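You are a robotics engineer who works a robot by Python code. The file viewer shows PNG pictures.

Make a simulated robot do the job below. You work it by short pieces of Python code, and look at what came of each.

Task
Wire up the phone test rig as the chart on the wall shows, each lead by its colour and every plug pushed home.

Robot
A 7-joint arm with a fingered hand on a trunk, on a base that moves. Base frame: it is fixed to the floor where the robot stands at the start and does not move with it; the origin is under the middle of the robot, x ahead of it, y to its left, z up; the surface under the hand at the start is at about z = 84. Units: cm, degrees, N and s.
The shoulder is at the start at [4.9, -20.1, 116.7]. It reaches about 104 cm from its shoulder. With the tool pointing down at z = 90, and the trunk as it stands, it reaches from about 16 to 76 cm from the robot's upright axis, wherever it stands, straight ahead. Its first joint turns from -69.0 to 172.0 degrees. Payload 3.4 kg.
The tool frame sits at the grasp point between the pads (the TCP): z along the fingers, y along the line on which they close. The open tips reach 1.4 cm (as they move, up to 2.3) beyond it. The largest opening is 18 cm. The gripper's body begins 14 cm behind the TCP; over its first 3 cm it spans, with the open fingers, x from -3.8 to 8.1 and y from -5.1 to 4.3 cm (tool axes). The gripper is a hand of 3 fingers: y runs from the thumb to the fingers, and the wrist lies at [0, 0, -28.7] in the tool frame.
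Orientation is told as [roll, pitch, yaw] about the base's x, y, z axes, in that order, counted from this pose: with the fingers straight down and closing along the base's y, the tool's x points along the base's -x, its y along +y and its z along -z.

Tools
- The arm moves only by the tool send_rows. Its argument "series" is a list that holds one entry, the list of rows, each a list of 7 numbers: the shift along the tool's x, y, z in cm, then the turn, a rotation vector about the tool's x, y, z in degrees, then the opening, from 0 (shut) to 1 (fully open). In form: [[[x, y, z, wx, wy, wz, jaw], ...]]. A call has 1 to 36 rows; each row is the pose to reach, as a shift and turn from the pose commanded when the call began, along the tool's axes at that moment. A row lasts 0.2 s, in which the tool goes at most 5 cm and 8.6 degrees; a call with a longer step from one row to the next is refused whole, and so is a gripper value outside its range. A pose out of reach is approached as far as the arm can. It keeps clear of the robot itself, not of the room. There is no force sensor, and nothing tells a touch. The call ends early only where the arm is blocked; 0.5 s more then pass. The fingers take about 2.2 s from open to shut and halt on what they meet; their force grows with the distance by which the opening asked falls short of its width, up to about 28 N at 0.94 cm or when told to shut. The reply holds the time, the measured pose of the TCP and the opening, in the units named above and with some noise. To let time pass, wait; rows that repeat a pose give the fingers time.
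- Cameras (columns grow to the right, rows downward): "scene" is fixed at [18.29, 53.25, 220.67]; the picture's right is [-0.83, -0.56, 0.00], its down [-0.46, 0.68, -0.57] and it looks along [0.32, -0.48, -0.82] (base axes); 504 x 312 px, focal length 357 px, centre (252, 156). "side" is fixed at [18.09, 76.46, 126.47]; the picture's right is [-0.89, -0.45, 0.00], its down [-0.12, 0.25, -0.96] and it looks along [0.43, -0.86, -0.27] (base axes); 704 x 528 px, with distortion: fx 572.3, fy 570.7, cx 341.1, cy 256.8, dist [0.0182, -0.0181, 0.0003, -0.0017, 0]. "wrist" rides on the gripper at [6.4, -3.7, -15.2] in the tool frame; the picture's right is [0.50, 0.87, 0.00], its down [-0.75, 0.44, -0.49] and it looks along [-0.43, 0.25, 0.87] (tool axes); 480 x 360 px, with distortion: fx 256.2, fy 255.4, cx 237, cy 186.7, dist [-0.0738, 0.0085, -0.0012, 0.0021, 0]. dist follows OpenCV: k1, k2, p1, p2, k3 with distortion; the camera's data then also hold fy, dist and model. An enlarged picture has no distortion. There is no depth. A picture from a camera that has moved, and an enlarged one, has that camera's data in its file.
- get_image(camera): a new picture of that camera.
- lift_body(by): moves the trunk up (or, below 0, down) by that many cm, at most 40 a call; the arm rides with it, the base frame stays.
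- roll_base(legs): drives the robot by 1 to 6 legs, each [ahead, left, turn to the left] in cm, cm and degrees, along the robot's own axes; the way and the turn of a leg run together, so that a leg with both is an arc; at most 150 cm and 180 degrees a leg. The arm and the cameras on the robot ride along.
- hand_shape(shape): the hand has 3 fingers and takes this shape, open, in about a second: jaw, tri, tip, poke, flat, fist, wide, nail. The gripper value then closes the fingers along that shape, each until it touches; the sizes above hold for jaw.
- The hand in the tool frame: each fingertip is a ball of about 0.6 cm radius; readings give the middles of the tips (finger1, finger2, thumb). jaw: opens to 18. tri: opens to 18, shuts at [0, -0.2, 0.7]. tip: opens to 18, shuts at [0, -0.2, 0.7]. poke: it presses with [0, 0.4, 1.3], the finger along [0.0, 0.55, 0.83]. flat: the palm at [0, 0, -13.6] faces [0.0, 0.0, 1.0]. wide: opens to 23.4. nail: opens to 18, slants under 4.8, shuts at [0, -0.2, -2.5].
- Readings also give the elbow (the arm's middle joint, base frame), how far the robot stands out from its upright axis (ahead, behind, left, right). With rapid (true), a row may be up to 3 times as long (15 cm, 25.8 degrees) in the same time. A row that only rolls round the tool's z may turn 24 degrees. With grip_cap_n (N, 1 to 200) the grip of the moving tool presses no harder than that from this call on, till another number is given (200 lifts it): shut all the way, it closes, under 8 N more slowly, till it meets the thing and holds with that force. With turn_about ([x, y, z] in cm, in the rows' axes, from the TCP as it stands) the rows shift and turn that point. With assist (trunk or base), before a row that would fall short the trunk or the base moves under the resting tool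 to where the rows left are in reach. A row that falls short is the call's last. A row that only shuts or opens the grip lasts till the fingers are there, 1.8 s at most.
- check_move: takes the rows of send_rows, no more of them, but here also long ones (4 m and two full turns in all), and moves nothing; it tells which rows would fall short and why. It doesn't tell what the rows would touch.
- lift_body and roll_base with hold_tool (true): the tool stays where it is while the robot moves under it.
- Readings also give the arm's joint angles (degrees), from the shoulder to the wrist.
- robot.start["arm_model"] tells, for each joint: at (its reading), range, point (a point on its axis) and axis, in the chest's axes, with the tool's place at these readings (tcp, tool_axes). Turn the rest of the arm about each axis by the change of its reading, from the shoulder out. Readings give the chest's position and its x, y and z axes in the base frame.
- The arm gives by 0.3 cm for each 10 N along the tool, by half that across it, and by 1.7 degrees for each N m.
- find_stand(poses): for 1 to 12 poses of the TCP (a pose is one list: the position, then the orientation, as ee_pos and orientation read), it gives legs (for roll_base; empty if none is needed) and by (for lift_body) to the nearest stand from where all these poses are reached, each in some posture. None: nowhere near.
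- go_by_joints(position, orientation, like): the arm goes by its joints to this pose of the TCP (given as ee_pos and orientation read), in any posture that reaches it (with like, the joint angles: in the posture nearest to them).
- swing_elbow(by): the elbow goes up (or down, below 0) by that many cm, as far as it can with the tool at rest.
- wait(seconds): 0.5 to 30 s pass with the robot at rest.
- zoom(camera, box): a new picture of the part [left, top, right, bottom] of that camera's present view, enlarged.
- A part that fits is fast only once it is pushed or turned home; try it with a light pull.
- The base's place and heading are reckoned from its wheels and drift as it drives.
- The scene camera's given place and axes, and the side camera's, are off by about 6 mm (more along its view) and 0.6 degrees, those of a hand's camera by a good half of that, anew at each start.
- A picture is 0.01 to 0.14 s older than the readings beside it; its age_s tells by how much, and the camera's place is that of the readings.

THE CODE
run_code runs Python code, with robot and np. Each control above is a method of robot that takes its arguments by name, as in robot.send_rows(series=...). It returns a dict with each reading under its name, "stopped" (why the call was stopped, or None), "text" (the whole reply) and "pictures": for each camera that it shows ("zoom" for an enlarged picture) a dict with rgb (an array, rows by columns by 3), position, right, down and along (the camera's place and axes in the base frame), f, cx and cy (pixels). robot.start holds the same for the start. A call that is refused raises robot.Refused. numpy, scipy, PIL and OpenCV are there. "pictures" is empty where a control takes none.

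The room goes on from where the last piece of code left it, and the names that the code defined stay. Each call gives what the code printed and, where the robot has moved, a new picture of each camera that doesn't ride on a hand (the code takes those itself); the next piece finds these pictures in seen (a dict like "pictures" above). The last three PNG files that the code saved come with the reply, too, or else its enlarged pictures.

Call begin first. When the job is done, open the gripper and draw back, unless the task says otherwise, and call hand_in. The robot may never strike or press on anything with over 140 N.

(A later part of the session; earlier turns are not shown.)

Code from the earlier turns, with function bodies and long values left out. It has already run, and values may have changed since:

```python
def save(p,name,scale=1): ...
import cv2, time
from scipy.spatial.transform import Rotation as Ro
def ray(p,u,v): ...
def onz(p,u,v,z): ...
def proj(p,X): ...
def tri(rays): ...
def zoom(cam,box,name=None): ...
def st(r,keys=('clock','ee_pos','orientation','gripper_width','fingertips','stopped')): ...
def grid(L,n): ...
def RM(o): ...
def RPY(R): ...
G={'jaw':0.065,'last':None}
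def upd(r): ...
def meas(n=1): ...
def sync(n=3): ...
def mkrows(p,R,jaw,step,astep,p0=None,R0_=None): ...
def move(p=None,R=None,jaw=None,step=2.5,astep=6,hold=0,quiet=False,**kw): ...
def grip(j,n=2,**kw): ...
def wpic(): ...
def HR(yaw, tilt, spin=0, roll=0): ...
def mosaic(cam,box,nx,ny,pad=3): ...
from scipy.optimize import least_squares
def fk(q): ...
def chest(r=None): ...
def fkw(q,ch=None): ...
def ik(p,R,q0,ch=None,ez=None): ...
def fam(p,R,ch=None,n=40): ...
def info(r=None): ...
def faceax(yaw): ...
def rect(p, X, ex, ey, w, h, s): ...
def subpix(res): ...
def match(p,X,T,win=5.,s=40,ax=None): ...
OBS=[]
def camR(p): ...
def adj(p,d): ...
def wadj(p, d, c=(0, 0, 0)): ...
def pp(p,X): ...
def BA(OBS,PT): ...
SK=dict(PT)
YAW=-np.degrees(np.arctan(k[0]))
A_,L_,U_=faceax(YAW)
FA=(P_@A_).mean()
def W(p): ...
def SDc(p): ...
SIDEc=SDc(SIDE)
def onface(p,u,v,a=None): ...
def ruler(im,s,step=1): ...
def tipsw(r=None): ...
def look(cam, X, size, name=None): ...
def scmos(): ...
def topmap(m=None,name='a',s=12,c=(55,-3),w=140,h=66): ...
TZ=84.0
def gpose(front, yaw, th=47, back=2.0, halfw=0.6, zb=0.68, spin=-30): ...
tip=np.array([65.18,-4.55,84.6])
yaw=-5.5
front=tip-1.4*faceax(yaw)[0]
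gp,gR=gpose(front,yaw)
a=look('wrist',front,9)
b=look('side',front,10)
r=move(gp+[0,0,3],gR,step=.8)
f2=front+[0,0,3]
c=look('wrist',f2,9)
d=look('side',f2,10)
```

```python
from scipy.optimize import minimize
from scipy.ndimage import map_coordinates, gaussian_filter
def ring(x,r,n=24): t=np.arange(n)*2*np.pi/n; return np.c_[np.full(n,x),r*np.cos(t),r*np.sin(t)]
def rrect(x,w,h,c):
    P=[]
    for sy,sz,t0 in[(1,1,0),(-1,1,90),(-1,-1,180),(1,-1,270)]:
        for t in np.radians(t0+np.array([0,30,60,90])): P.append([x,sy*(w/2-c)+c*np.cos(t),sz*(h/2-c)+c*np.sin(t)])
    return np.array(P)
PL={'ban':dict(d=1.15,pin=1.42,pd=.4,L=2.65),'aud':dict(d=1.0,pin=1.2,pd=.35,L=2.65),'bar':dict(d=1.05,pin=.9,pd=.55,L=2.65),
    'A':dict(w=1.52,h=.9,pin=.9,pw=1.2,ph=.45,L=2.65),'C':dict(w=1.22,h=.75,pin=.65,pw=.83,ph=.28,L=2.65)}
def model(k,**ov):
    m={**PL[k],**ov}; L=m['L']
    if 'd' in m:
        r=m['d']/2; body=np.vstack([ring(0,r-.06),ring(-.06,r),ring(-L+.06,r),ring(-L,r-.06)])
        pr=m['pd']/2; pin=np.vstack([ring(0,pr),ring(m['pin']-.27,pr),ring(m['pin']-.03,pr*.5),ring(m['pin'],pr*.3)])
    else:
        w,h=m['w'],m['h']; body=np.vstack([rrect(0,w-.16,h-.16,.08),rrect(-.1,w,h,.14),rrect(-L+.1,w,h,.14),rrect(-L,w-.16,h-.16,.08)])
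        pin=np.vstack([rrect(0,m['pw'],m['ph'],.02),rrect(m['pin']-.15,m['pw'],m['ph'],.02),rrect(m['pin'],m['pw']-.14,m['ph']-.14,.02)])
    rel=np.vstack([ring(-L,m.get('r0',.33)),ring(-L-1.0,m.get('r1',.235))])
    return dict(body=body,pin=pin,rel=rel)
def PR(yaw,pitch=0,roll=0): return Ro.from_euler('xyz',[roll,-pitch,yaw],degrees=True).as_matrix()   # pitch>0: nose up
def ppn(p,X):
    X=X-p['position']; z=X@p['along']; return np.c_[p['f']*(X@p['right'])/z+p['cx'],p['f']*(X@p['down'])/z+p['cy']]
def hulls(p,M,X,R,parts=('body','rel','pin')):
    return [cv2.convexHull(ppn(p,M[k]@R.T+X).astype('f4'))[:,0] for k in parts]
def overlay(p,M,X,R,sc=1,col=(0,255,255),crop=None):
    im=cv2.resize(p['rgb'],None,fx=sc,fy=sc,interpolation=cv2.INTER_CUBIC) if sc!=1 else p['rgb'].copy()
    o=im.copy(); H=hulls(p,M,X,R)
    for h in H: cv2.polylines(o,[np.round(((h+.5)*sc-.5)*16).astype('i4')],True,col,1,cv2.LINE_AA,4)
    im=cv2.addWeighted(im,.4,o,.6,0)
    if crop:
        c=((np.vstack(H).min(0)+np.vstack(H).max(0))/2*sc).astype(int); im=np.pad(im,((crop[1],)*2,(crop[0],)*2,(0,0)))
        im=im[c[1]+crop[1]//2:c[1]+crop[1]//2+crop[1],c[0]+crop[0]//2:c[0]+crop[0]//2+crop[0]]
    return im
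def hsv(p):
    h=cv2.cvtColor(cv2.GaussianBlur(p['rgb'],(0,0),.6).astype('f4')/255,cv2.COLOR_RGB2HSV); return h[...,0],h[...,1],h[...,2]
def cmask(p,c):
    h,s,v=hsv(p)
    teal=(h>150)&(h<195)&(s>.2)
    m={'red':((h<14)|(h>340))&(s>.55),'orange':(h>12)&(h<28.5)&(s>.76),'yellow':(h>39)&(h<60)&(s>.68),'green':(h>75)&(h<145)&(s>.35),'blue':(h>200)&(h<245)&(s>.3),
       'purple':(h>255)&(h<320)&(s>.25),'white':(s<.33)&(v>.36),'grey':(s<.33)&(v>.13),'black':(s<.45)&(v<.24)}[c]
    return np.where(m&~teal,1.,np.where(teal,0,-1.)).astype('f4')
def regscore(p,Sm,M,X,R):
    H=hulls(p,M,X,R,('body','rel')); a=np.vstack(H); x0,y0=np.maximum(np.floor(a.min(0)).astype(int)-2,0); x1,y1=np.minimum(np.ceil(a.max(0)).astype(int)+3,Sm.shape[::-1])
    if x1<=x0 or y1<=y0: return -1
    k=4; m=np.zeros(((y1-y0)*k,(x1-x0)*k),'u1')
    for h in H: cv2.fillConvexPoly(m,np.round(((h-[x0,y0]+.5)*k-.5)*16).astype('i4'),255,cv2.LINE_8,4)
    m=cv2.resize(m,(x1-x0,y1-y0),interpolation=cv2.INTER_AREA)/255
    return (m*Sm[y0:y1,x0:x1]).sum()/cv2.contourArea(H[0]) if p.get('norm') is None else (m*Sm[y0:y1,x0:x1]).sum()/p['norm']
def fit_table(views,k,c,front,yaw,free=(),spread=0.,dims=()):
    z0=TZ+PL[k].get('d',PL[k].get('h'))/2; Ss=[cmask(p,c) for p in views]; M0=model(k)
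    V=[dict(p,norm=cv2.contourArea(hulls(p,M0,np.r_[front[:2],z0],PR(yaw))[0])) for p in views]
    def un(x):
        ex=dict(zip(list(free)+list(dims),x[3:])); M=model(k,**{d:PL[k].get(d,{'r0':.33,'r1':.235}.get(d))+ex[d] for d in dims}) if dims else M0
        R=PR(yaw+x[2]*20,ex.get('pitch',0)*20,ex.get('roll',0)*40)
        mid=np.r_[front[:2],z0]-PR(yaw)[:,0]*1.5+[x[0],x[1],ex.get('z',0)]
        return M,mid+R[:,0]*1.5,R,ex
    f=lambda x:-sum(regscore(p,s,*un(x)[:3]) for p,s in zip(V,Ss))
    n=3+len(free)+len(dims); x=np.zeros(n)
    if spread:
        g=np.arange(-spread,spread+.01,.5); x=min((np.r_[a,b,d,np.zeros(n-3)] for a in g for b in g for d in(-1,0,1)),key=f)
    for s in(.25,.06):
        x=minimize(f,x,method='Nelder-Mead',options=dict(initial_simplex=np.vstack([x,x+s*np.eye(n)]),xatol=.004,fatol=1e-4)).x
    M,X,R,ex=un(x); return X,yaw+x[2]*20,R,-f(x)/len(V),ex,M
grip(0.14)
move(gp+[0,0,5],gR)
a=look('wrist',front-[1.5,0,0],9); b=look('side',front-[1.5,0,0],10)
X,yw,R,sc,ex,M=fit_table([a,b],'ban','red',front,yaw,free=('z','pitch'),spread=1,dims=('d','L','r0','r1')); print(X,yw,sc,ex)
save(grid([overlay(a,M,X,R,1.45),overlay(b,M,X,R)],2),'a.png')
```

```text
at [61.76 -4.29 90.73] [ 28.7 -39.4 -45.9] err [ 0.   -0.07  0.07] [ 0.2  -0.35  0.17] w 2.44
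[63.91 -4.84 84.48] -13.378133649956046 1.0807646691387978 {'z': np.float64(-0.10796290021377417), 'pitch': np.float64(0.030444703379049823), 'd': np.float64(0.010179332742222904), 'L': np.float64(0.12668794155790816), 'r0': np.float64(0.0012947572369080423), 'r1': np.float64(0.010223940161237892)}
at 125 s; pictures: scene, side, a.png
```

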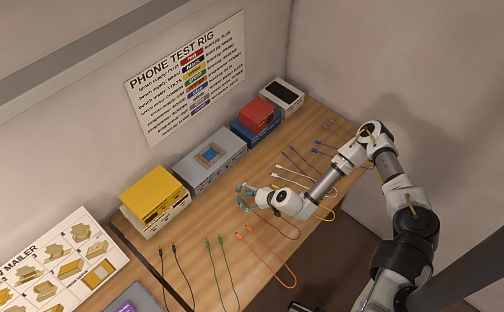

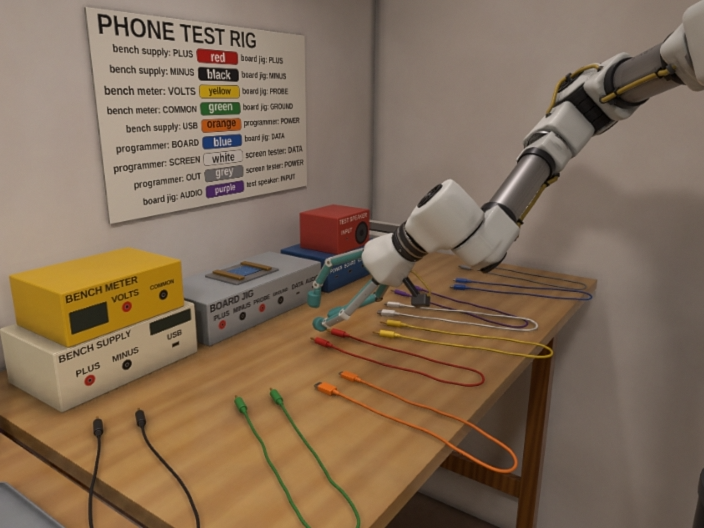

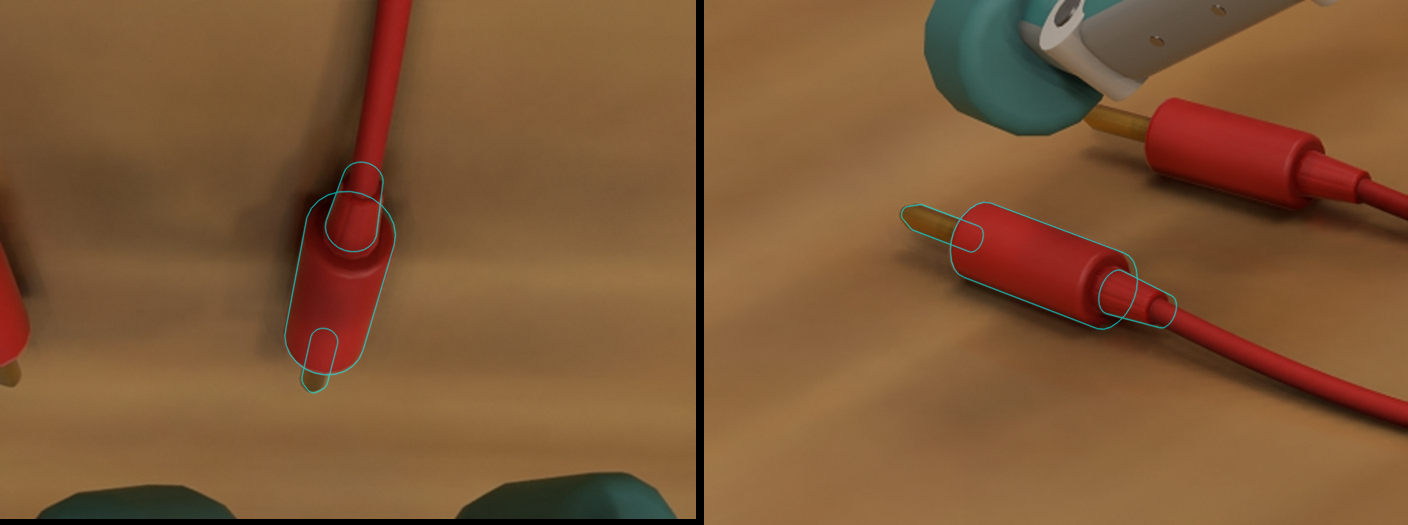

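```python
for k in PL: PL[k]['L']=2.6
TZ=83.95
front=X.copy(); yaw=yw; TH=55
gp,gR=gpose(front,yaw,th=TH,back=1.85,halfw=.575,zb=0.55)
grip(0.125)
move(gp+[0,0,2.5],gR); r=move(gp+[0,0,.8],gR,step=1); info()
e=np.array(r['ee_pos'])-G['p']
r=move(gp+[0,0,.2]-e,gR,step=.5); print(tipsw(),r['fingertips'])
r=move(gp+[0,0,.05]-e,gR,jaw=0.098,hold=2); print(tipsw(),r['fingertips'])
r=move(gp+[0,0,-.05]-e,gR); print(tipsw(),r['fingertips'])
r=grip(0.0,grip_cap_n=8); print(r['gripper_width'],r['fingertips'],r['ee_pos']); print(tipsw())
a=look('wrist',front-[1.5,0,0],7); b=look('side',front,8)
r=move(gp+[0,0,3],gR,step=.6); print(r['fingertips'])
f2=front+[0,0,3]
c=look('wrist',f2-[1.5,0,0],7); d=look('side',f2,8)
save(grid([a['rgb'],b['rgb'],c['rgb'],d['rgb']],2),'a.png')
```

```text
at [62.03 -4.42 87.99] [ 35.8 -45.  -58.8] err [ 0.1  -0.05  0.03] [ 0.26 -0.07 -0.04] w 2.22
at [61.94 -4.37 86.35] [ 35.8 -45.  -58.9] err [ 0.01 -0.    0.09] [ 0.26 -0.07 -0.14] w 2.22
[60.9, 49.8, -117.1, 109.5, -11.4, -72.1, 61.5] el [26.74, -27.45, 120.38] out [62.4, 27.7, 26.9, 56.4] base [1.44, 19.92, 0.2] ch [2.41, 19.31, 135.29]
at [61.93 -4.48 85.85] [ 35.9 -45.3 -58.9] err [ 0.02 -0.12  0.29] [ 0.04 -0.28 -0.07] w 2.24
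[[62.32 -3.   84.78]
 [63.56 -4.92 86.8 ]
 [61.71 -5.87 84.79]] [[1.51, 0.89, 0.64], [-1.53, 0.83, 0.85], [0.0, -1.62, 0.69]]
at [61.96 -4.17 85.65] [ 36.  -45.2 -58.8] err [0.05 0.19 0.24] [ 0.16 -0.29  0.1 ] w 1.54
[[62.44 -2.83 84.66]
 [63.52 -4.52 86.48]
 [61.89 -5.35 84.7 ]] [[1.33, 0.86, 0.7], [-1.37, 0.81, 0.84], [-0.01, -1.34, 0.71]]
at [62.01 -4.14 85.7 ] [ 36.1 -45.  -58.9] err [0.1  0.22 0.39] [ 0.37 -0.25  0.07] w 1.68
[[62.46 -2.91 84.68]
 [63.45 -4.54 86.48]
 [61.87 -5.41 84.65]] [[1.3, 0.74, 0.72], [-1.32, 0.7, 0.78], [0.02, -1.49, 0.72]]
0.87 [[0.94, 0.76, 0.71], [-0.58, 0.33, 0.68], [0.03, -0.96, 0.59]] [62.06, -4.31, 85.44]
[[62.65 -3.29 84.68]
 [62.97 -4.53 85.6 ]
 [62.06 -5.15 84.68]]
at [62.08 -4.56 88.39] [ 35.8 -44.9 -58.8] err [ 0.15 -0.19 -0.07] [ 0.34 -0.01 -0.04] w 0.01
[[0.48, 0.25, 0.86], [-0.35, 0.19, 0.68], [0.02, -0.48, 0.66]]
at 133 s; pictures: scene, side, a.png
```

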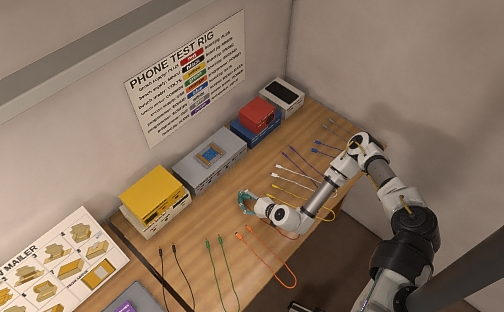

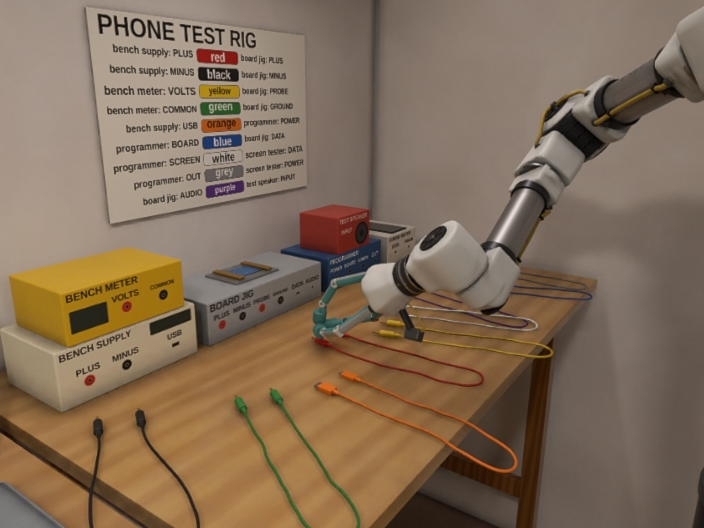

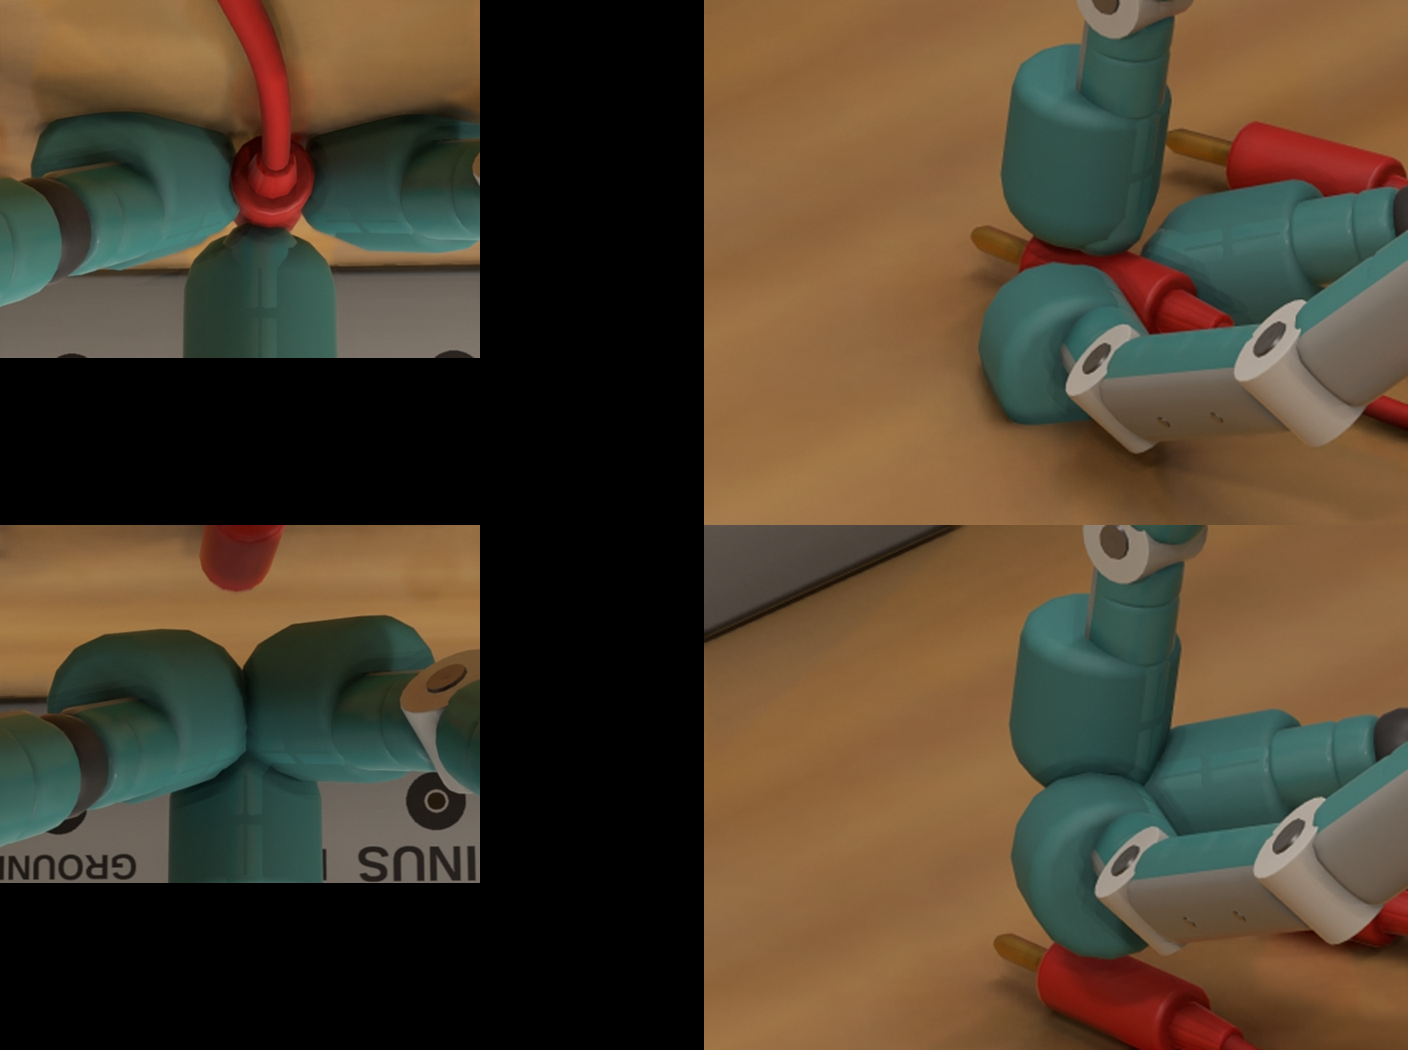

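```python
def rr(r=None):
    r=r or G['last']; t=np.array(r['fingertips']); return np.hypot(t[:,0],t[:,1]).round(2)
def locate(k,c,front,yaw,spread=1.,side=True,show=None,free=()):
    mid=np.array(front)-faceax(yaw)[0]*1.5
    V=[look('wrist',mid,10)]+([look('side',mid,11)] if side else [])
    X,yw,R,sc,ex,M=fit_table(V,k,c,np.array(front),yaw,spread=spread,free=free); print('plug',X,round(yw,1),'score',round(sc,2),{a:round(b,2) for a,b in ex.items()})
    if show: save(grid([overlay(v,M,X,R,1,crop=(360,280)) for v in V],2),show+'.png')
    return X,yw
grip(0.125,grip_cap_n=200)
move(gp+[0,0,5],gR)
front,yaw=locate('ban','red',front,yaw,show='b')
TH=50
gp,gR=gpose(front,yaw,th=TH,back=1.8,halfw=.575,zb=0.6)
move(gp+[0,0,2.5],gR); r=move(gp+[0,0,.8],gR,step=1)
for dz in [.5,.35,.2,.1,0]:
    r=move(gp+[0,0,dz],gR,quiet=True); print(dz,np.array(r['ee_pos'])-G['p'],tipsw()[:,2],rr())
for j in [0.105,0.085]:
    r=grip(j,3); print(j,r['gripper_width'],rr(),np.array(r['ee_pos'])-G['p'],tipsw()[:,2])
a=look('wrist',front-[1.5,0,0],7); b=look('side',front,8)
save(grid([a['rgb'],b['rgb']],2),'a.png')
```

```text
at [62.05 -4.56 90.29] [ 35.8 -44.9 -58.8] err [ 0.12 -0.19 -0.17] [ 0.34 -0.01 -0.04] w 2.25
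plug [63.83 -4.9  84.53] -18.3 score 1.03 {}
at [61.98 -4.25 88.04] [ 31.2 -41.8 -60.2] err [-0.04  0.06  0.02] [-0.06 -0.38  0.3 ] w 2.25
at [62.2  -4.35 86.39] [ 31.2 -41.8 -60.2] err [ 0.18 -0.04  0.07] [-0.06 -0.38  0.3 ] w 2.25
0.5 [ 0.15 -0.16 -0.03] [84.86 86.9  84.79] [1.77 1.76 1.79]
0.35 [ 0.07  0.03 -0.04] [84.7  86.74 84.63] [1.77 1.76 1.79]
0.2 [ 0.07 -0.    0.07] [84.66 86.7  84.69] [1.77 1.76 1.68]
0.1 [ 0.16 -0.06  0.17] [84.66 86.7  84.69] [1.77 1.76 1.68]
0 [ 0.15 -0.07  0.25] [84.62 86.69 84.67] [1.81 1.76 1.68]
0.105 1.85 [1.37 1.43 1.28] [0.12 0.08 0.01] [84.57 86.16 84.66]
0.085 1.64 [1.12 0.74 1.15] [ 0.09  0.07 -0.04] [84.75 85.73 84.67]
at 141 s; pictures: scene, side, b.png, a.png
```

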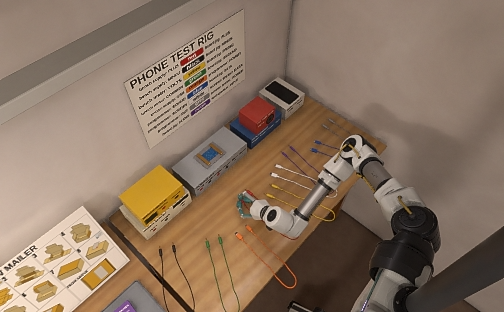

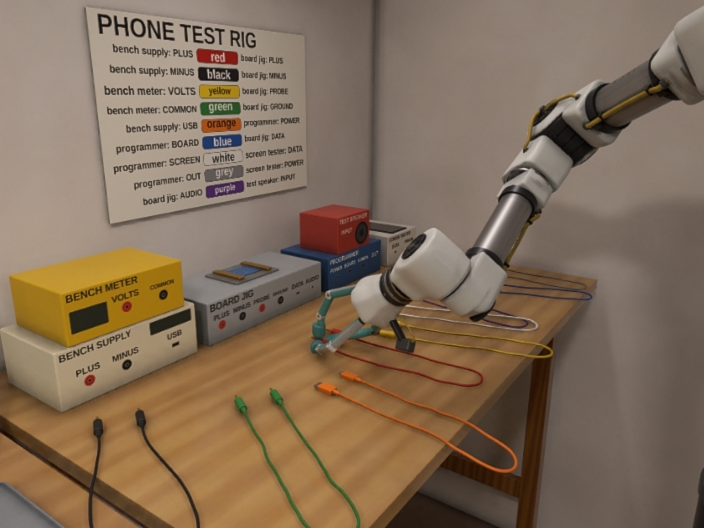

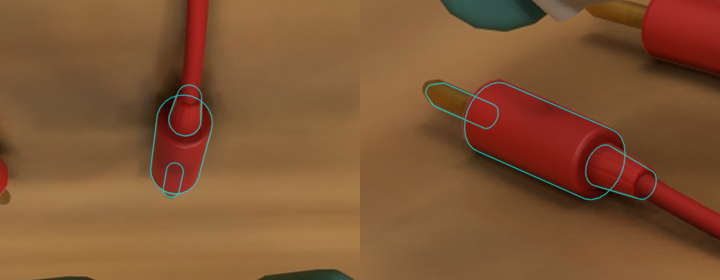

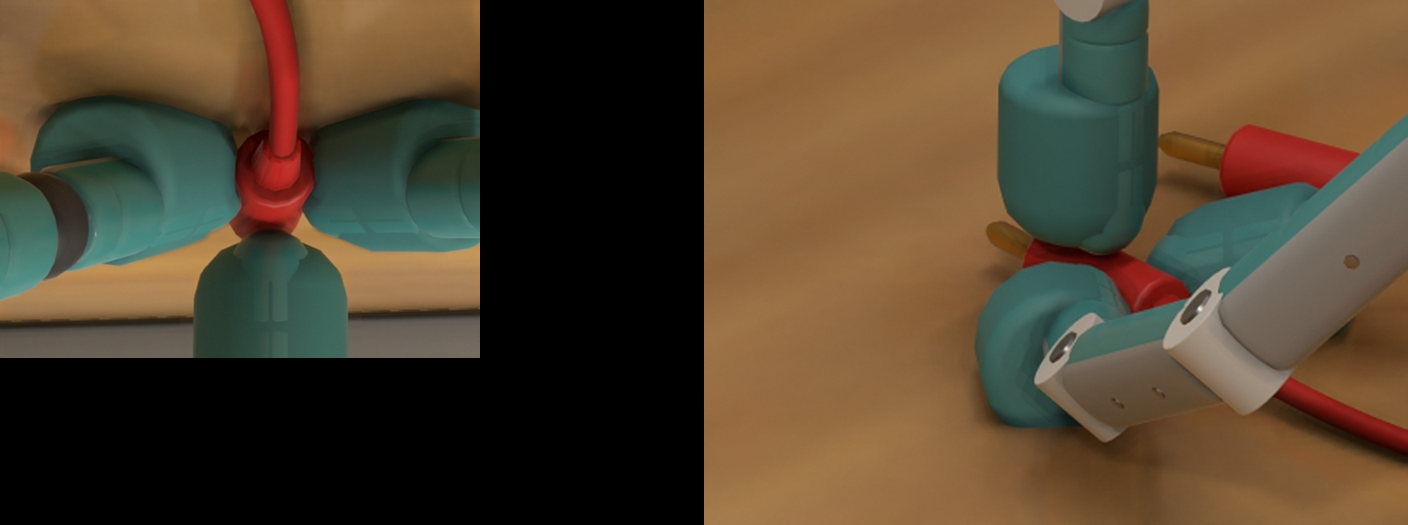

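```python
ims=[]
for dz in [0.3,0.8,2]:
    r=move(gp+[0,0,dz],gR,step=.4,quiet=True); print(dz,r['gripper_width'],rr(),r['fingertips'])
    ims.append(look('wrist',front+[-1.5,0,dz],7)['rgb'])
save(grid(ims,3),'a.png')
```

```text
0.3 1.63 [1.12 0.91 1.28] [[1.03, 0.43, 0.62], [-0.8, 0.44, 0.58], [0.02, -1.28, 0.6]]
0.8 1.39 [1.26 1.27 1.25] [[1.08, 0.65, 0.69], [-1.12, 0.6, 0.76], [-0.03, -1.25, 0.71]]
2 1.13 [1.25 1.27 1.27] [[1.05, 0.68, 0.75], [-1.12, 0.6, 0.76], [0.0, -1.27, 0.74]]
at 144 s; pictures: scene, side, a.png
```

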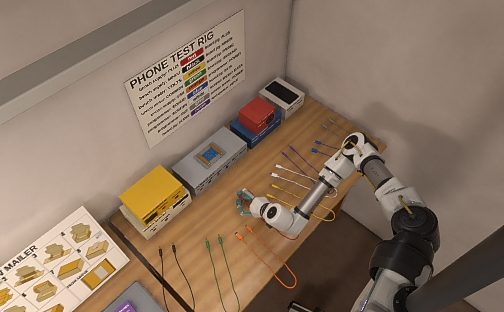

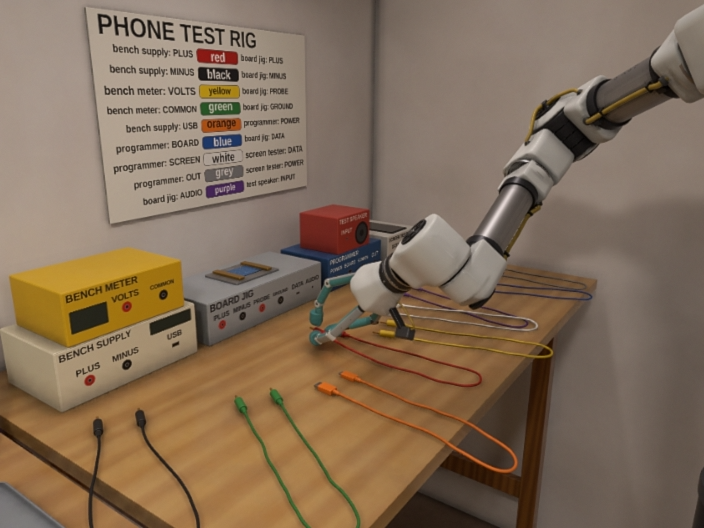

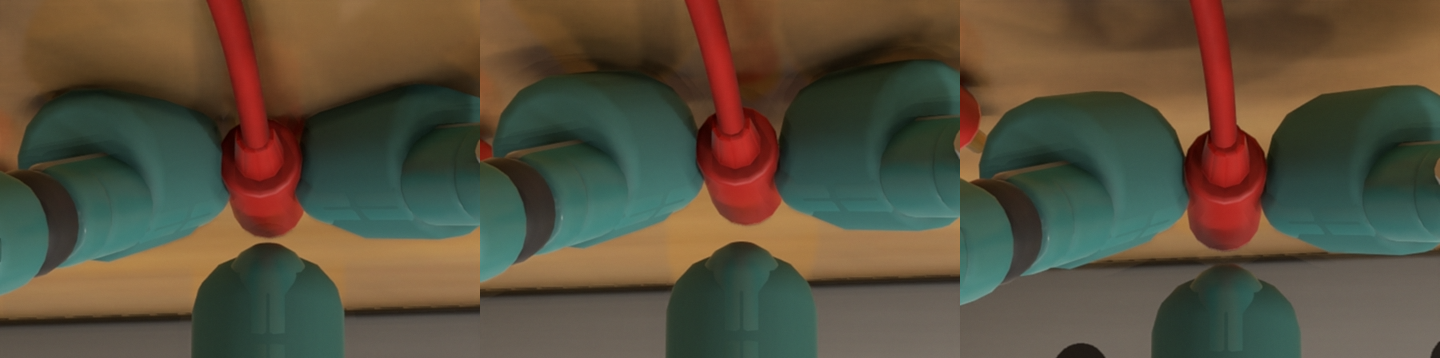

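```python
ims=[]
f3=front+[0,0,3]
for i in range(3):
    if i==0: r=move(gp+[0,0,3],gR,step=.5,quiet=True)
    elif i==1: r=upd(robot.wait(seconds=8))
    else: r=move(gp+[2,0,4],gR,step=1,quiet=True); f3=front+[2,0,4]
    print(r['gripper_width'],rr(),r['fingertips'])
    a=look('wrist',f3+[-1.5,0,0],7); b=look('side',f3+[-1,0,0],9)
    ims+=[a['rgb'],cv2.resize(b['rgb'],(480,358))]
save(grid(ims[0::2]+ims[1::2],3),'a.png')
```

```text
1.37 [1.29 1.27 1.21] [[1.12, 0.63, 0.76], [-1.12, 0.6, 0.76], [0.04, -1.21, 0.7]]
1.37 [1.29 1.27 1.21] [[1.12, 0.63, 0.76], [-1.12, 0.6, 0.76], [0.04, -1.21, 0.7]]
1.37 [1.29 1.27 1.21] [[1.12, 0.63, 0.76], [-1.12, 0.6, 0.76], [0.04, -1.21, 0.7]]
at 154 s; pictures: scene, side, a.png
```

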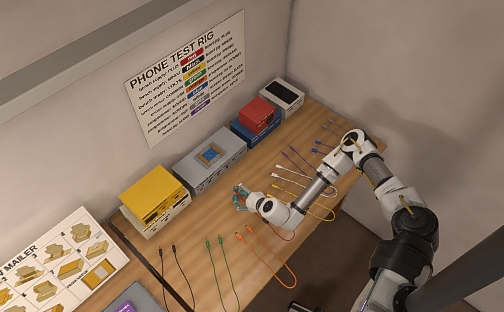

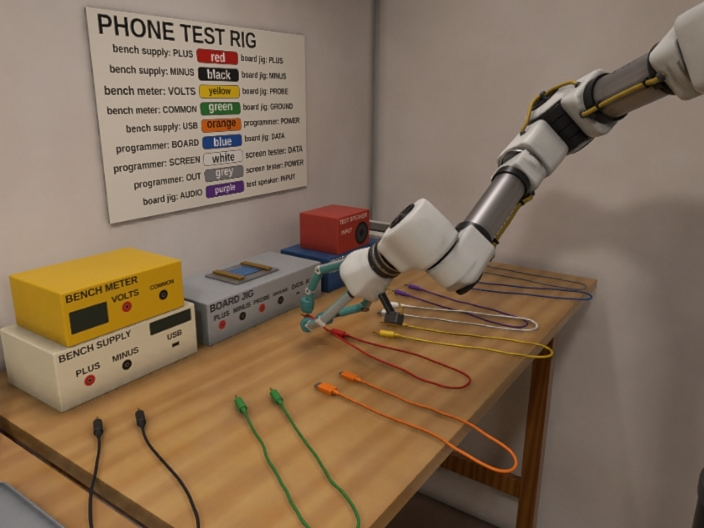

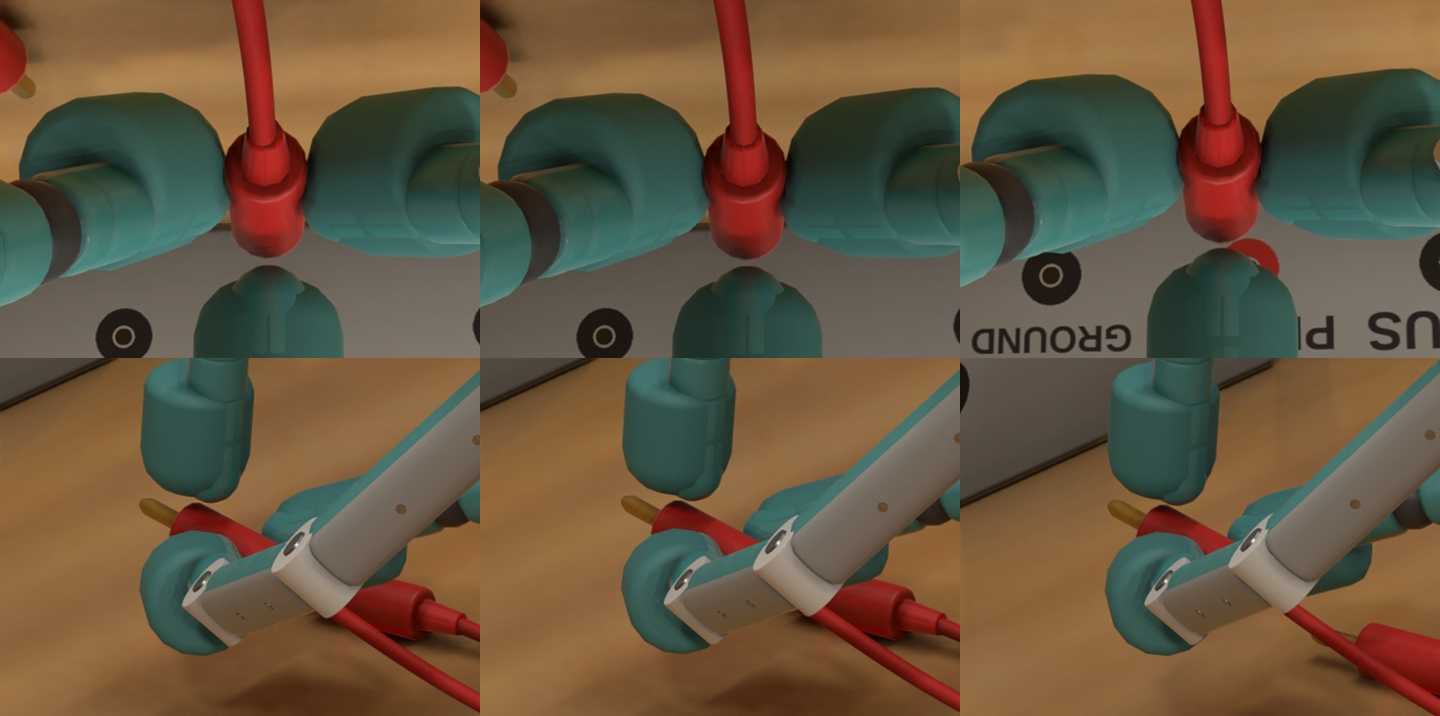

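```python
FS=25
FC=FA*A_-7*L_+92*U_
FACE=rect(SIDEc,FC,-L_,-U_,104,18,FS)
def facept(l,z): return FA*A_+l*L_+z*U_
DEV=[(19.7,43.3,84,92.8),(21.7,41.3,93,100.7),(-14.7,16.7,84,91.8),(-39.1,-17.5,84,91.9),(-33.7,-21.1,92.1,100.3),(-57.1,-42.5,84.1,91.9)]
def f2px(l,z): return (FACE.shape[1]-1)/2-(l+7)*FS,(FACE.shape[0]-1)/2-(z-92)*FS
mk=np.zeros(FACE.shape[:2],'u1')
for l0,l1,z0,z1 in DEV:
    x0,y0=f2px(l1-1,z1-1);x1,y1=f2px(l0+1,z0+1); mk[int(y0):int(y1),int(x0):int(x1)]=255
g=cv2.cvtColor(FACE,cv2.COLOR_RGB2GRAY)
pts=cv2.goodFeaturesToTrack(g,300,0.02,1.1*FS,mask=mk,blockSize=21)[:,0]
FEAT=[facept(-7-(x-(FACE.shape[1]-1)/2)/FS,92-(y-(FACE.shape[0]-1)/2)/FS) for x,y in pts]
FEAT=[X for X in FEAT if min(np.linalg.norm(X-s) for s in SK.values())>1.1]
for n in SK: 
    uv=[o[2] for o in OBS if o[0]==-1 and o[1]==n][0]; X=onface(SIDEc,*uv); print(n,(X-SK[n]).round(2),end=' '); SK[n]=X
FEAT+=list(SK.values()); FT=[cv2.GaussianBlur(rect(SIDEc,X,-L_,-U_,1.8,1.8,FS),(0,0),.7) for X in FEAT]; print(len(FEAT))
def xf(p,T):
    q=dict(p); q['position']=T[0]@np.array(p['position'])+T[1]
    for k in('right','down','along'): q[k]=T[0]@np.array(p[k])
    return q
def comp(T1,T2): return (T1[0]@T2[0],T1[0]@T2[1]+T1[1])
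def inv(T): return (T[0].T,-T[0].T@T[1])
ID=(np.eye(3),np.zeros(3)); G['T']=ID   # world <- robot frame
def pnp(p,T0,win=1.0,sp=.25,sa=.25,c=None,thr=.8):
    c=np.array(G['last']['ee_pos']) if c is None else c
    def mk(x):
        R=Ro.from_rotvec(x[3:],degrees=True).as_matrix(); return (R,c-R@c+x[:3])
    T=T0
    for it,wn in enumerate([win,.4]):
        q=xf(p,T); ob=[]; H,W_=q['rgb'].shape[:2]
        for X,Tm in zip(FEAT,FT):
            if (X-q['position'])@q['along']<5: continue
            u,v=proj(q,X)[0]
            if not(12<u<W_-12 and 12<v<H-12): continue
            Xm,uv,sc=match(q,X,Tm,1.8+2*wn,FS)
            if sc>thr: ob.append((X,Xm))
        if len(ob)<4: print('pnp: few',len(ob)); return T0,len(ob),9
        Xs=np.array([o[0] for o in ob]); D=np.array([o[1] for o in ob])-q['position']; D=D@T[0]@T0[0].T; o0=T0[0]@p['position']+T0[1]
        def f(x):
            R,t=mk(x); o=R@o0+t; d=D@R.T; Y=o+d*((FA-o@A_)/(d@A_))[:,None]-Xs
            return np.r_[Y@L_/.025,Y@U_/.025,x[:3]/sp,x[3:]/sa]
        s=least_squares(f,np.zeros(6),loss='soft_l1'); s=least_squares(f,s.x,loss='cauchy',f_scale=2); T=comp(mk(s.x),T0)
    return T,len(ob),np.median(np.abs(s.fun[:-6]))*.025
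def fix(win=1.0,sp=.25,sa=.25,box=(117,110,357,290),quiet=False):
    p=W(zoom('wrist',box)); T,n,e=pnp(p,G['T'],win,sp,sa); c=np.array(G['last']['ee_pos'])
    if not quiet: print('fix n',n,'res %.3f'%e,'shift',T[0]@c+T[1]-c,'rot',Ro.from_matrix(T[0]).as_rotvec(degrees=True))
    return T,p
def toolw(T=None):
    T=T or G['T']; r=G['last']; return T[0]@np.array(r['ee_pos'])+T[1],T[0]@RM(r['orientation'])
def linkmask(p,T,grow=.9):
    c,R=toolw(T); m=np.zeros(p['rgb'].shape[:2],'u1')
    for t in np.array(G['last']['fingertips']):
        r=np.hypot(*t[:2]); e=np.r_[t[:2]/r,0]; J=[e*(r+1.9)+[0,0,-1.3],e*(r+2.6)+[0,0,-2.1],e*(r+4.05)+[0,0,-7.1],e*3+[0,0,-13.6]]
        for a,b in zip(J,J[1:]):
            for s in np.linspace(0,1,14):
                X=c+R@(a+(b-a)*s); z=(X-p['position'])@p['along']
                if z>2 and z<(c-p['position'])@p['along']+.5: cv2.circle(m,tuple(np.round(ppn(p,X[None])[0]).astype(int).tolist()),int(grow*p['f']/z),1,-1)
    return m>0
def prep(p,c,T=None,sig=1.2):
    im=p['rgb'].astype('f4'); lab=np.sqrt(im+4)*16
    out=dict(p); out['gr']={}
    for s in (3.5,sig):
        b=cv2.GaussianBlur(lab,(0,0),s); out['gr'][s>3]=(np.dstack([cv2.Sobel(b,-1,1,0,scale=1/8),cv2.Sobel(b,-1,0,1,scale=1/8)])*s*2.5)
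    h,s_,v=hsv(p); teal=(h>140)&(h<200)&(s_>.2); occ=cv2.morphologyEx(teal.astype('u1'),cv2.MORPH_OPEN,np.ones((3,3),'u1'))>0
    Sm=cmask(p,c)
    if T is not None and p['cam']=='side':
        lm=linkmask(p,T); occ|=lm; Sm[lm]=0
    if T is not None:  # where the device face itself has the plug's colour, colour tells nothing
        H,W_=Sm.shape; uu,vv=np.meshgrid(np.arange(W_),np.arange(H)); d=((uu-p['cx'])/p['f'])[...,None]*p['right']+((vv-p['cy'])/p['f'])[...,None]*p['down']+p['along']
        Y=p['position']+d*((FA-p['position']@A_)/(d@A_))[...,None]; x,y=f2px(Y@L_,Y@U_)
        bg=cv2.remap(FACE,x.astype('f4'),y.astype('f4'),cv2.INTER_LINEAR); same=(cmask(dict(rgb=bg),c)>0)&(Y@U_>TZ)
        if c in('white','grey','black'): same|=(Y@U_>TZ-.3)
        Sm[cv2.dilate(same.astype('u1'),np.ones((9,9),'u1'))>0]=0
    out['vis']=cv2.GaussianBlur((~cv2.dilate(occ.astype('u1'),np.ones((5,5),'u1')).astype(bool)).astype('f4'),(0,0),1); out['Sm']=Sm
    return out
def inside(h,P):
    e=np.roll(h,-1,0)-h; n=np.c_[e[:,1],-e[:,0]]; n/=np.linalg.norm(n,axis=1)[:,None]+1e-9
    if ((h.mean(0)-h)*n).sum()>0: n=-n
    return (P@n.T-(h*n).sum(1)).max(1)<1.0
def edgescore(p,M,X,R,coarse):
    H=hulls(p,M,X,R); tot=0; Gr=p['gr'][coarse]
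    for i,h in enumerate(H):
        c=np.vstack([h,h[:1]]); L=np.r_[0,np.cumsum(np.linalg.norm(np.diff(c,axis=0),axis=1))]; n=[120,50,70][i]; s=(np.arange(n)+.5)/n*L[-1]
        P=np.c_[np.interp(s,L,c[:,0]),np.interp(s,L,c[:,1])]; t=np.roll(P,-1,0)-np.roll(P,1,0); t/=np.linalg.norm(t,axis=1)[:,None]+1e-9
        w=np.ones(n)*[1,.6,1.6][i]
        if i>0: w*=~inside(H[0],P)
        Pf=P.astype('f4')[None]; g=cv2.remap(Gr[...,:3],Pf,None,cv2.INTER_LINEAR)[0]*t[:,1:]-cv2.remap(Gr[...,3:],Pf,None,cv2.INTER_LINEAR)[0]*t[:,:1]
        w=w*cv2.remap(p['vis'],Pf,None,cv2.INTER_LINEAR)[0]; g=np.linalg.norm(g,axis=1)
        tot+=(w*g/(g+25)).sum()*L[-1]/n
    return tot/np.sqrt(p['norm'])/4
def fit_free(V,k,X0,R0_,wr=1.,prior=(.8,15)):
    M=model(k); n=5 if 'd' in PL[k] else 6
    V=[dict(p,norm=cv2.contourArea(hulls(p,M,X0,R0_)[0])) for p in V]
    for p in V: p['Gs']=None; p['gr']={a:np.ascontiguousarray(b) for a,b in p['gr'].items()}
    def un(x):
        R=R0_@Ro.from_rotvec([x[5]*50 if n==6 else 0,x[3]*25,x[4]*25],degrees=True).as_matrix(); return X0-R0_[:,0]*1.3+R0_@x[:3]+R[:,0]*1.3,R
    def f(x,coarse):
        X,R=un(x); return -sum(wr*regscore(p,p['Sm'],M,X,R)+edgescore(p,M,X,R,coarse) for p in V)+.05*((x[:3]**2).sum()/prior[0]**2+(x[3:]**2).sum()*625/prior[1]**2)
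    x=np.zeros(n)
    for s,co in((.25,True),(.1,True),(.04,False)):
        x=minimize(f,x,args=(co,),method='Nelder-Mead',options=dict(initial_simplex=np.vstack([x,x+s*np.eye(n)]),xatol=.004,fatol=2e-4,maxfev=500)).x
    X,R=un(x); return X,R,[round(edgescore(p,M,X,R,False),2) for p in V]
def ypr(R):
    e=Ro.from_matrix(R).as_euler('xyz',degrees=True); return np.array([e[2],-e[1],e[0]])
HOLD={}
def sethold(k,c,X,R,T=None):
    p,Rt=toolw(T); HOLD.update(k=k,c=c,X=Rt.T@(X-p),R=Rt.T@R)
def see(show='a',wr=1.,dofix=True,side=True,prior=(.8,15)):
    T=fix()[0] if dofix else G['T']; p,Rt=toolw(T); X=p+Rt@HOLD['X']; R=Rt@HOLD['R']; k,c=HOLD['k'],HOLD['c']
    Ti=inv(T); V=[xf(look('wrist',Ti[0]@(X-R[:,0]*1.5)+Ti[1],5.5),T)]+([look('side',X-R[:,0]*.7,9)] if side else [])
    V=[prep(v,c,T) for v in V]; G['V']=V
    X,R,sc=fit_free(V,k,X,R,wr,prior); sethold(k,c,X,R,T); G['Tn']=T; G['plug']=(X,R)
    print('plug a,l,z',np.array([X@A_,X@L_,X[2]]),'ypr',ypr(R)-[YAW,0,0],'in tool',HOLD['X'],sc)
    if show: save(grid([overlay(V[0],model(k),X,R,1,crop=(400,340))]+[overlay(v,model(k),X,R,1,crop=(500,340)) for v in V[1:]],2),show+'.png')
    return X,R
sethold('ban','red',front+[2,0,4.1],PR(yaw,5))
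t=time.time(); X,R=see(); print(time.time()-t)
```

```text
sPLUS [ 0.03 -0.02 -0.01] sMINUS [-0.01  0.    0.  ] sUSB [ 0.02 -0.02 -0.01] mVOLTS [ 0.01 -0.01 -0.01] mCOMMON [ 0.01 -0.   -0.  ] jPLUS [-0.01  0.01  0.01] jMINUS [-0.02  0.02  0.01] jPROBE [-0.02  0.03  0.01] jGROUND [-0.02  0.04  0.02] pOUT [ 0.01 -0.01 -0.01] pSCREEN [ 0.   -0.01 -0.  ] pBOARD [-0. -0. -0.] pPOWER [ 0. -0. -0.] kINPUT [-0.01  0.01  0.  ] jAUDIO [ 0.  0. -0.] jDATA [-0.01  0.01  0.01] tPOWER [ 0.01 -0.03 -0.01] tDATA [ 0.01 -0.02 -0.  ] 109
fix n 16 res 0.002 shift [-0.02  0.09 -0.07] rot [0.01 0.05 0.07]
plug a,l,z [66.01  4.95 88.49] ypr [-8.31  7.44 -0.15] in tool [-0.61  0.32  2.18] [np.float64(0.6), np.float64(0.5)]
19.45330238342285
at 154 s; pictures: a.png
```

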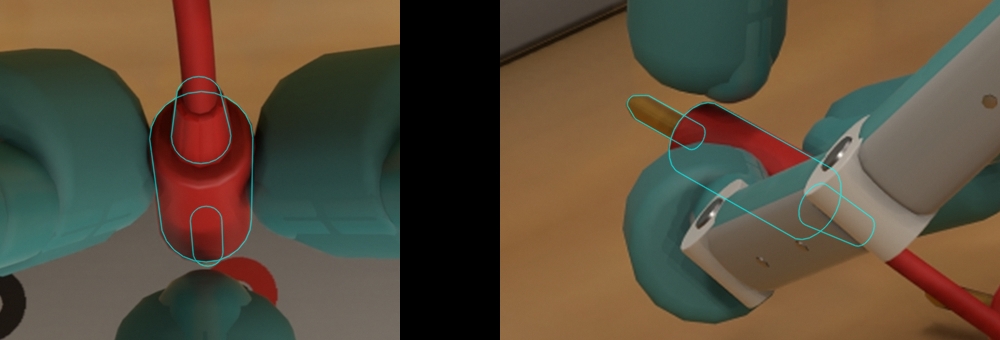

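```python
def target(sock,gap,pitch=0,dl=0,dz=0,yaw=0):
    k=HOLD['k']; R=PR(YAW+yaw,pitch)
    if 'd' in PL[k]:   # round plug: keep the hand upright
        Rh=R@HOLD['R'].T; lat=Rh@np.array([.5,.866,0]); v=R.T@lat; R=R@Ro.from_euler('x',-np.arctan2(v[2],v[1])+np.radians(G.get('roll',0))).as_matrix()
    return SK[sock]-A_*gap+L_*dl+U_*dz-R[:,0]*PL[k]['pin'],R
def handfor(X,R):
    Rh=R@HOLD['R'].T; Ti=inv(G['T']); return Ti[0]@(X-Rh@HOLD['X'])+Ti[1],Ti[0]@Rh
def correct(X,R,**kw):
    X0,R0_=G['plug']; Ti=inv(G['Tn']); D=Ti[0]@R@R0_.T@Ti[0].T; x0=Ti[0]@X0+Ti[1]; x1=Ti[0]@X+Ti[1]
    r=move(D@(G['p']-x0)+x1,D@G['R'],**{'step':.6,'astep':3,'quiet':True,**kw}); G['plug']=(X,R); return r
def tiperr(sock):
    X,R=G['plug']; d=X+R[:,0]*PL[HOLD['k']]['pin']-SK[sock]; e=np.array([d@A_,d@L_,d[2]]); print('  tip depth,left,up',e,'r',rr()); return e
p_,R_=handfor(*target('jPLUS',3))
move(p_*[1,1,0]+[0,0,G['p'][2]+.5],R_,step=1.5); move(p_,R_,step=1); info()
see('b'); tiperr('jPLUS')
correct(*target('jPLUS',.5)); see('a'); tiperr('jPLUS')
```

```text
at [72.75  2.96 90.12] [ 24.9 -35.9 -48.2] err [-0.03 -0.04  0.1 ] [ 0.12 -0.01 -0.22] w 1.37
at [72.73  3.06 88.32] [ 24.9 -35.8 -48.1] err [-0.05  0.06  0.11] [ 0.2   0.06 -0.12] w 1.37
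[71.3, 37.5, -111.3, 97.2, 18.8, -61.3, 43.6] el [34.55, -21.26, 123.39] out [73.3, 27.7, 26.9, 49.8] base [1.44, 19.92, 0.2] ch [2.59, 19.26, 135.31]
fix n 10 res 0.002 shift [ 0.01  0.02 -0.11] rot [ 0.03  0.02 -0.  ]
plug a,l,z [73.45 13.81 87.12] ypr [0.22 4.14 0.18] in tool [-0.65  0.33  2.15] [np.float64(0.61), np.float64(0.43)]
  tip depth,left,up [-3.06  0.07  0.15] r [1.29 1.27 1.21]
fix n 8 res 0.002 shift [-0.02  0.19 -0.07] rot [0.02 0.01 0.03]
plug a,l,z [76.   13.83 87.11] ypr [0.88 1.65 0.06] in tool [-0.59  0.33  2.09] [np.float64(0.49), np.float64(0.42)]
  tip depth,left,up [-0.51  0.1   0.07] r [1.29 1.27 1.21]
at 163 s; pictures: scene, side, b.png, a.png
```

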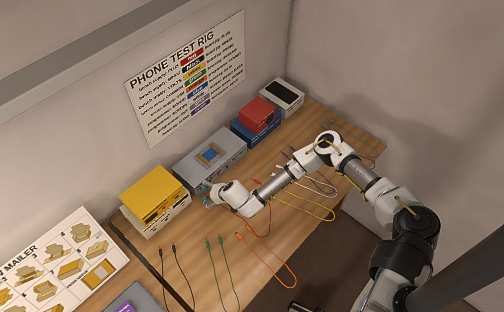

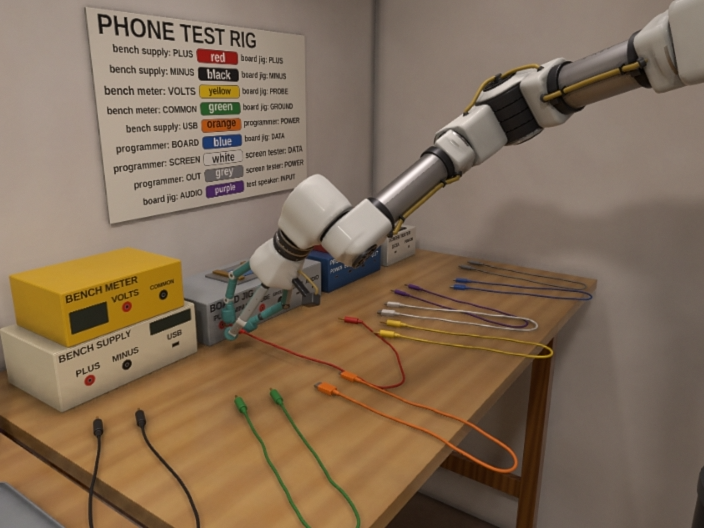

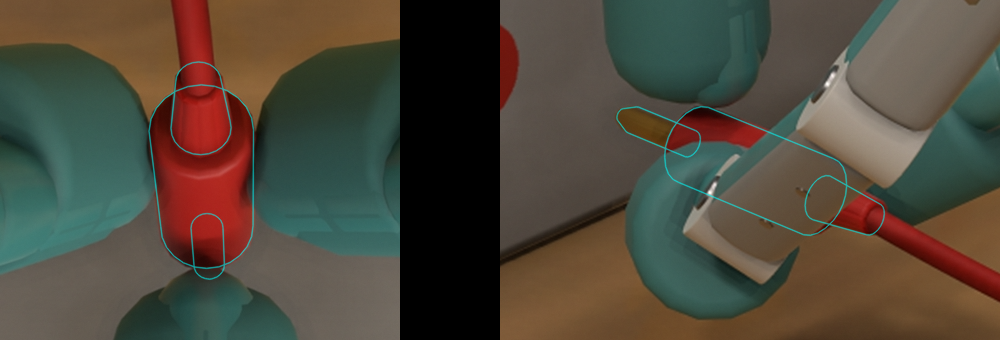

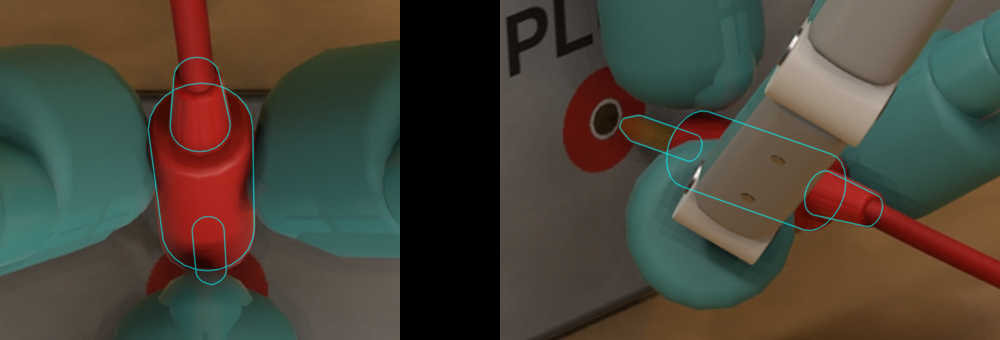

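```python
correct(*target('jPLUS',.25,pitch=1)); see('a'); tiperr('jPLUS')
def adv(d,step=.2,**kw):
    return move(G['p']+G['T'][0].T@A_*d,step=step,quiet=True,**kw)
r=adv(.7); print(np.array(r['ee_pos'])-G['p']); see('b'); tiperr('jPLUS')
```

```text
fix n 8 res 0.001 shift [ 0.    0.08 -0.12] rot [-0.04  0.02  0.05]
plug a,l,z [76.25 13.78 87.07] ypr [-0.32  2.94 -0.08] in tool [-0.57  0.38  1.97] [np.float64(0.52), np.float64(0.31)]
  tip depth,left,up [-0.26  0.02  0.07] r [1.29 1.27 1.21]
[ 0.11 -0.1   0.15]
fix n 8 res 0.002 shift [-0.05  0.05 -0.02] rot [0.   0.   0.03]
plug a,l,z [76.84 13.1  87.33] ypr [10.52 -4.08  0.07] in tool [-0.81 -0.11  1.88] [np.float64(0.15), np.float64(0.15)]
  tip depth,left,up [ 0.31 -0.39  0.14] r [1.39 1.37 1.44]
at 170 s; pictures: scene, side, a.png, b.png
```

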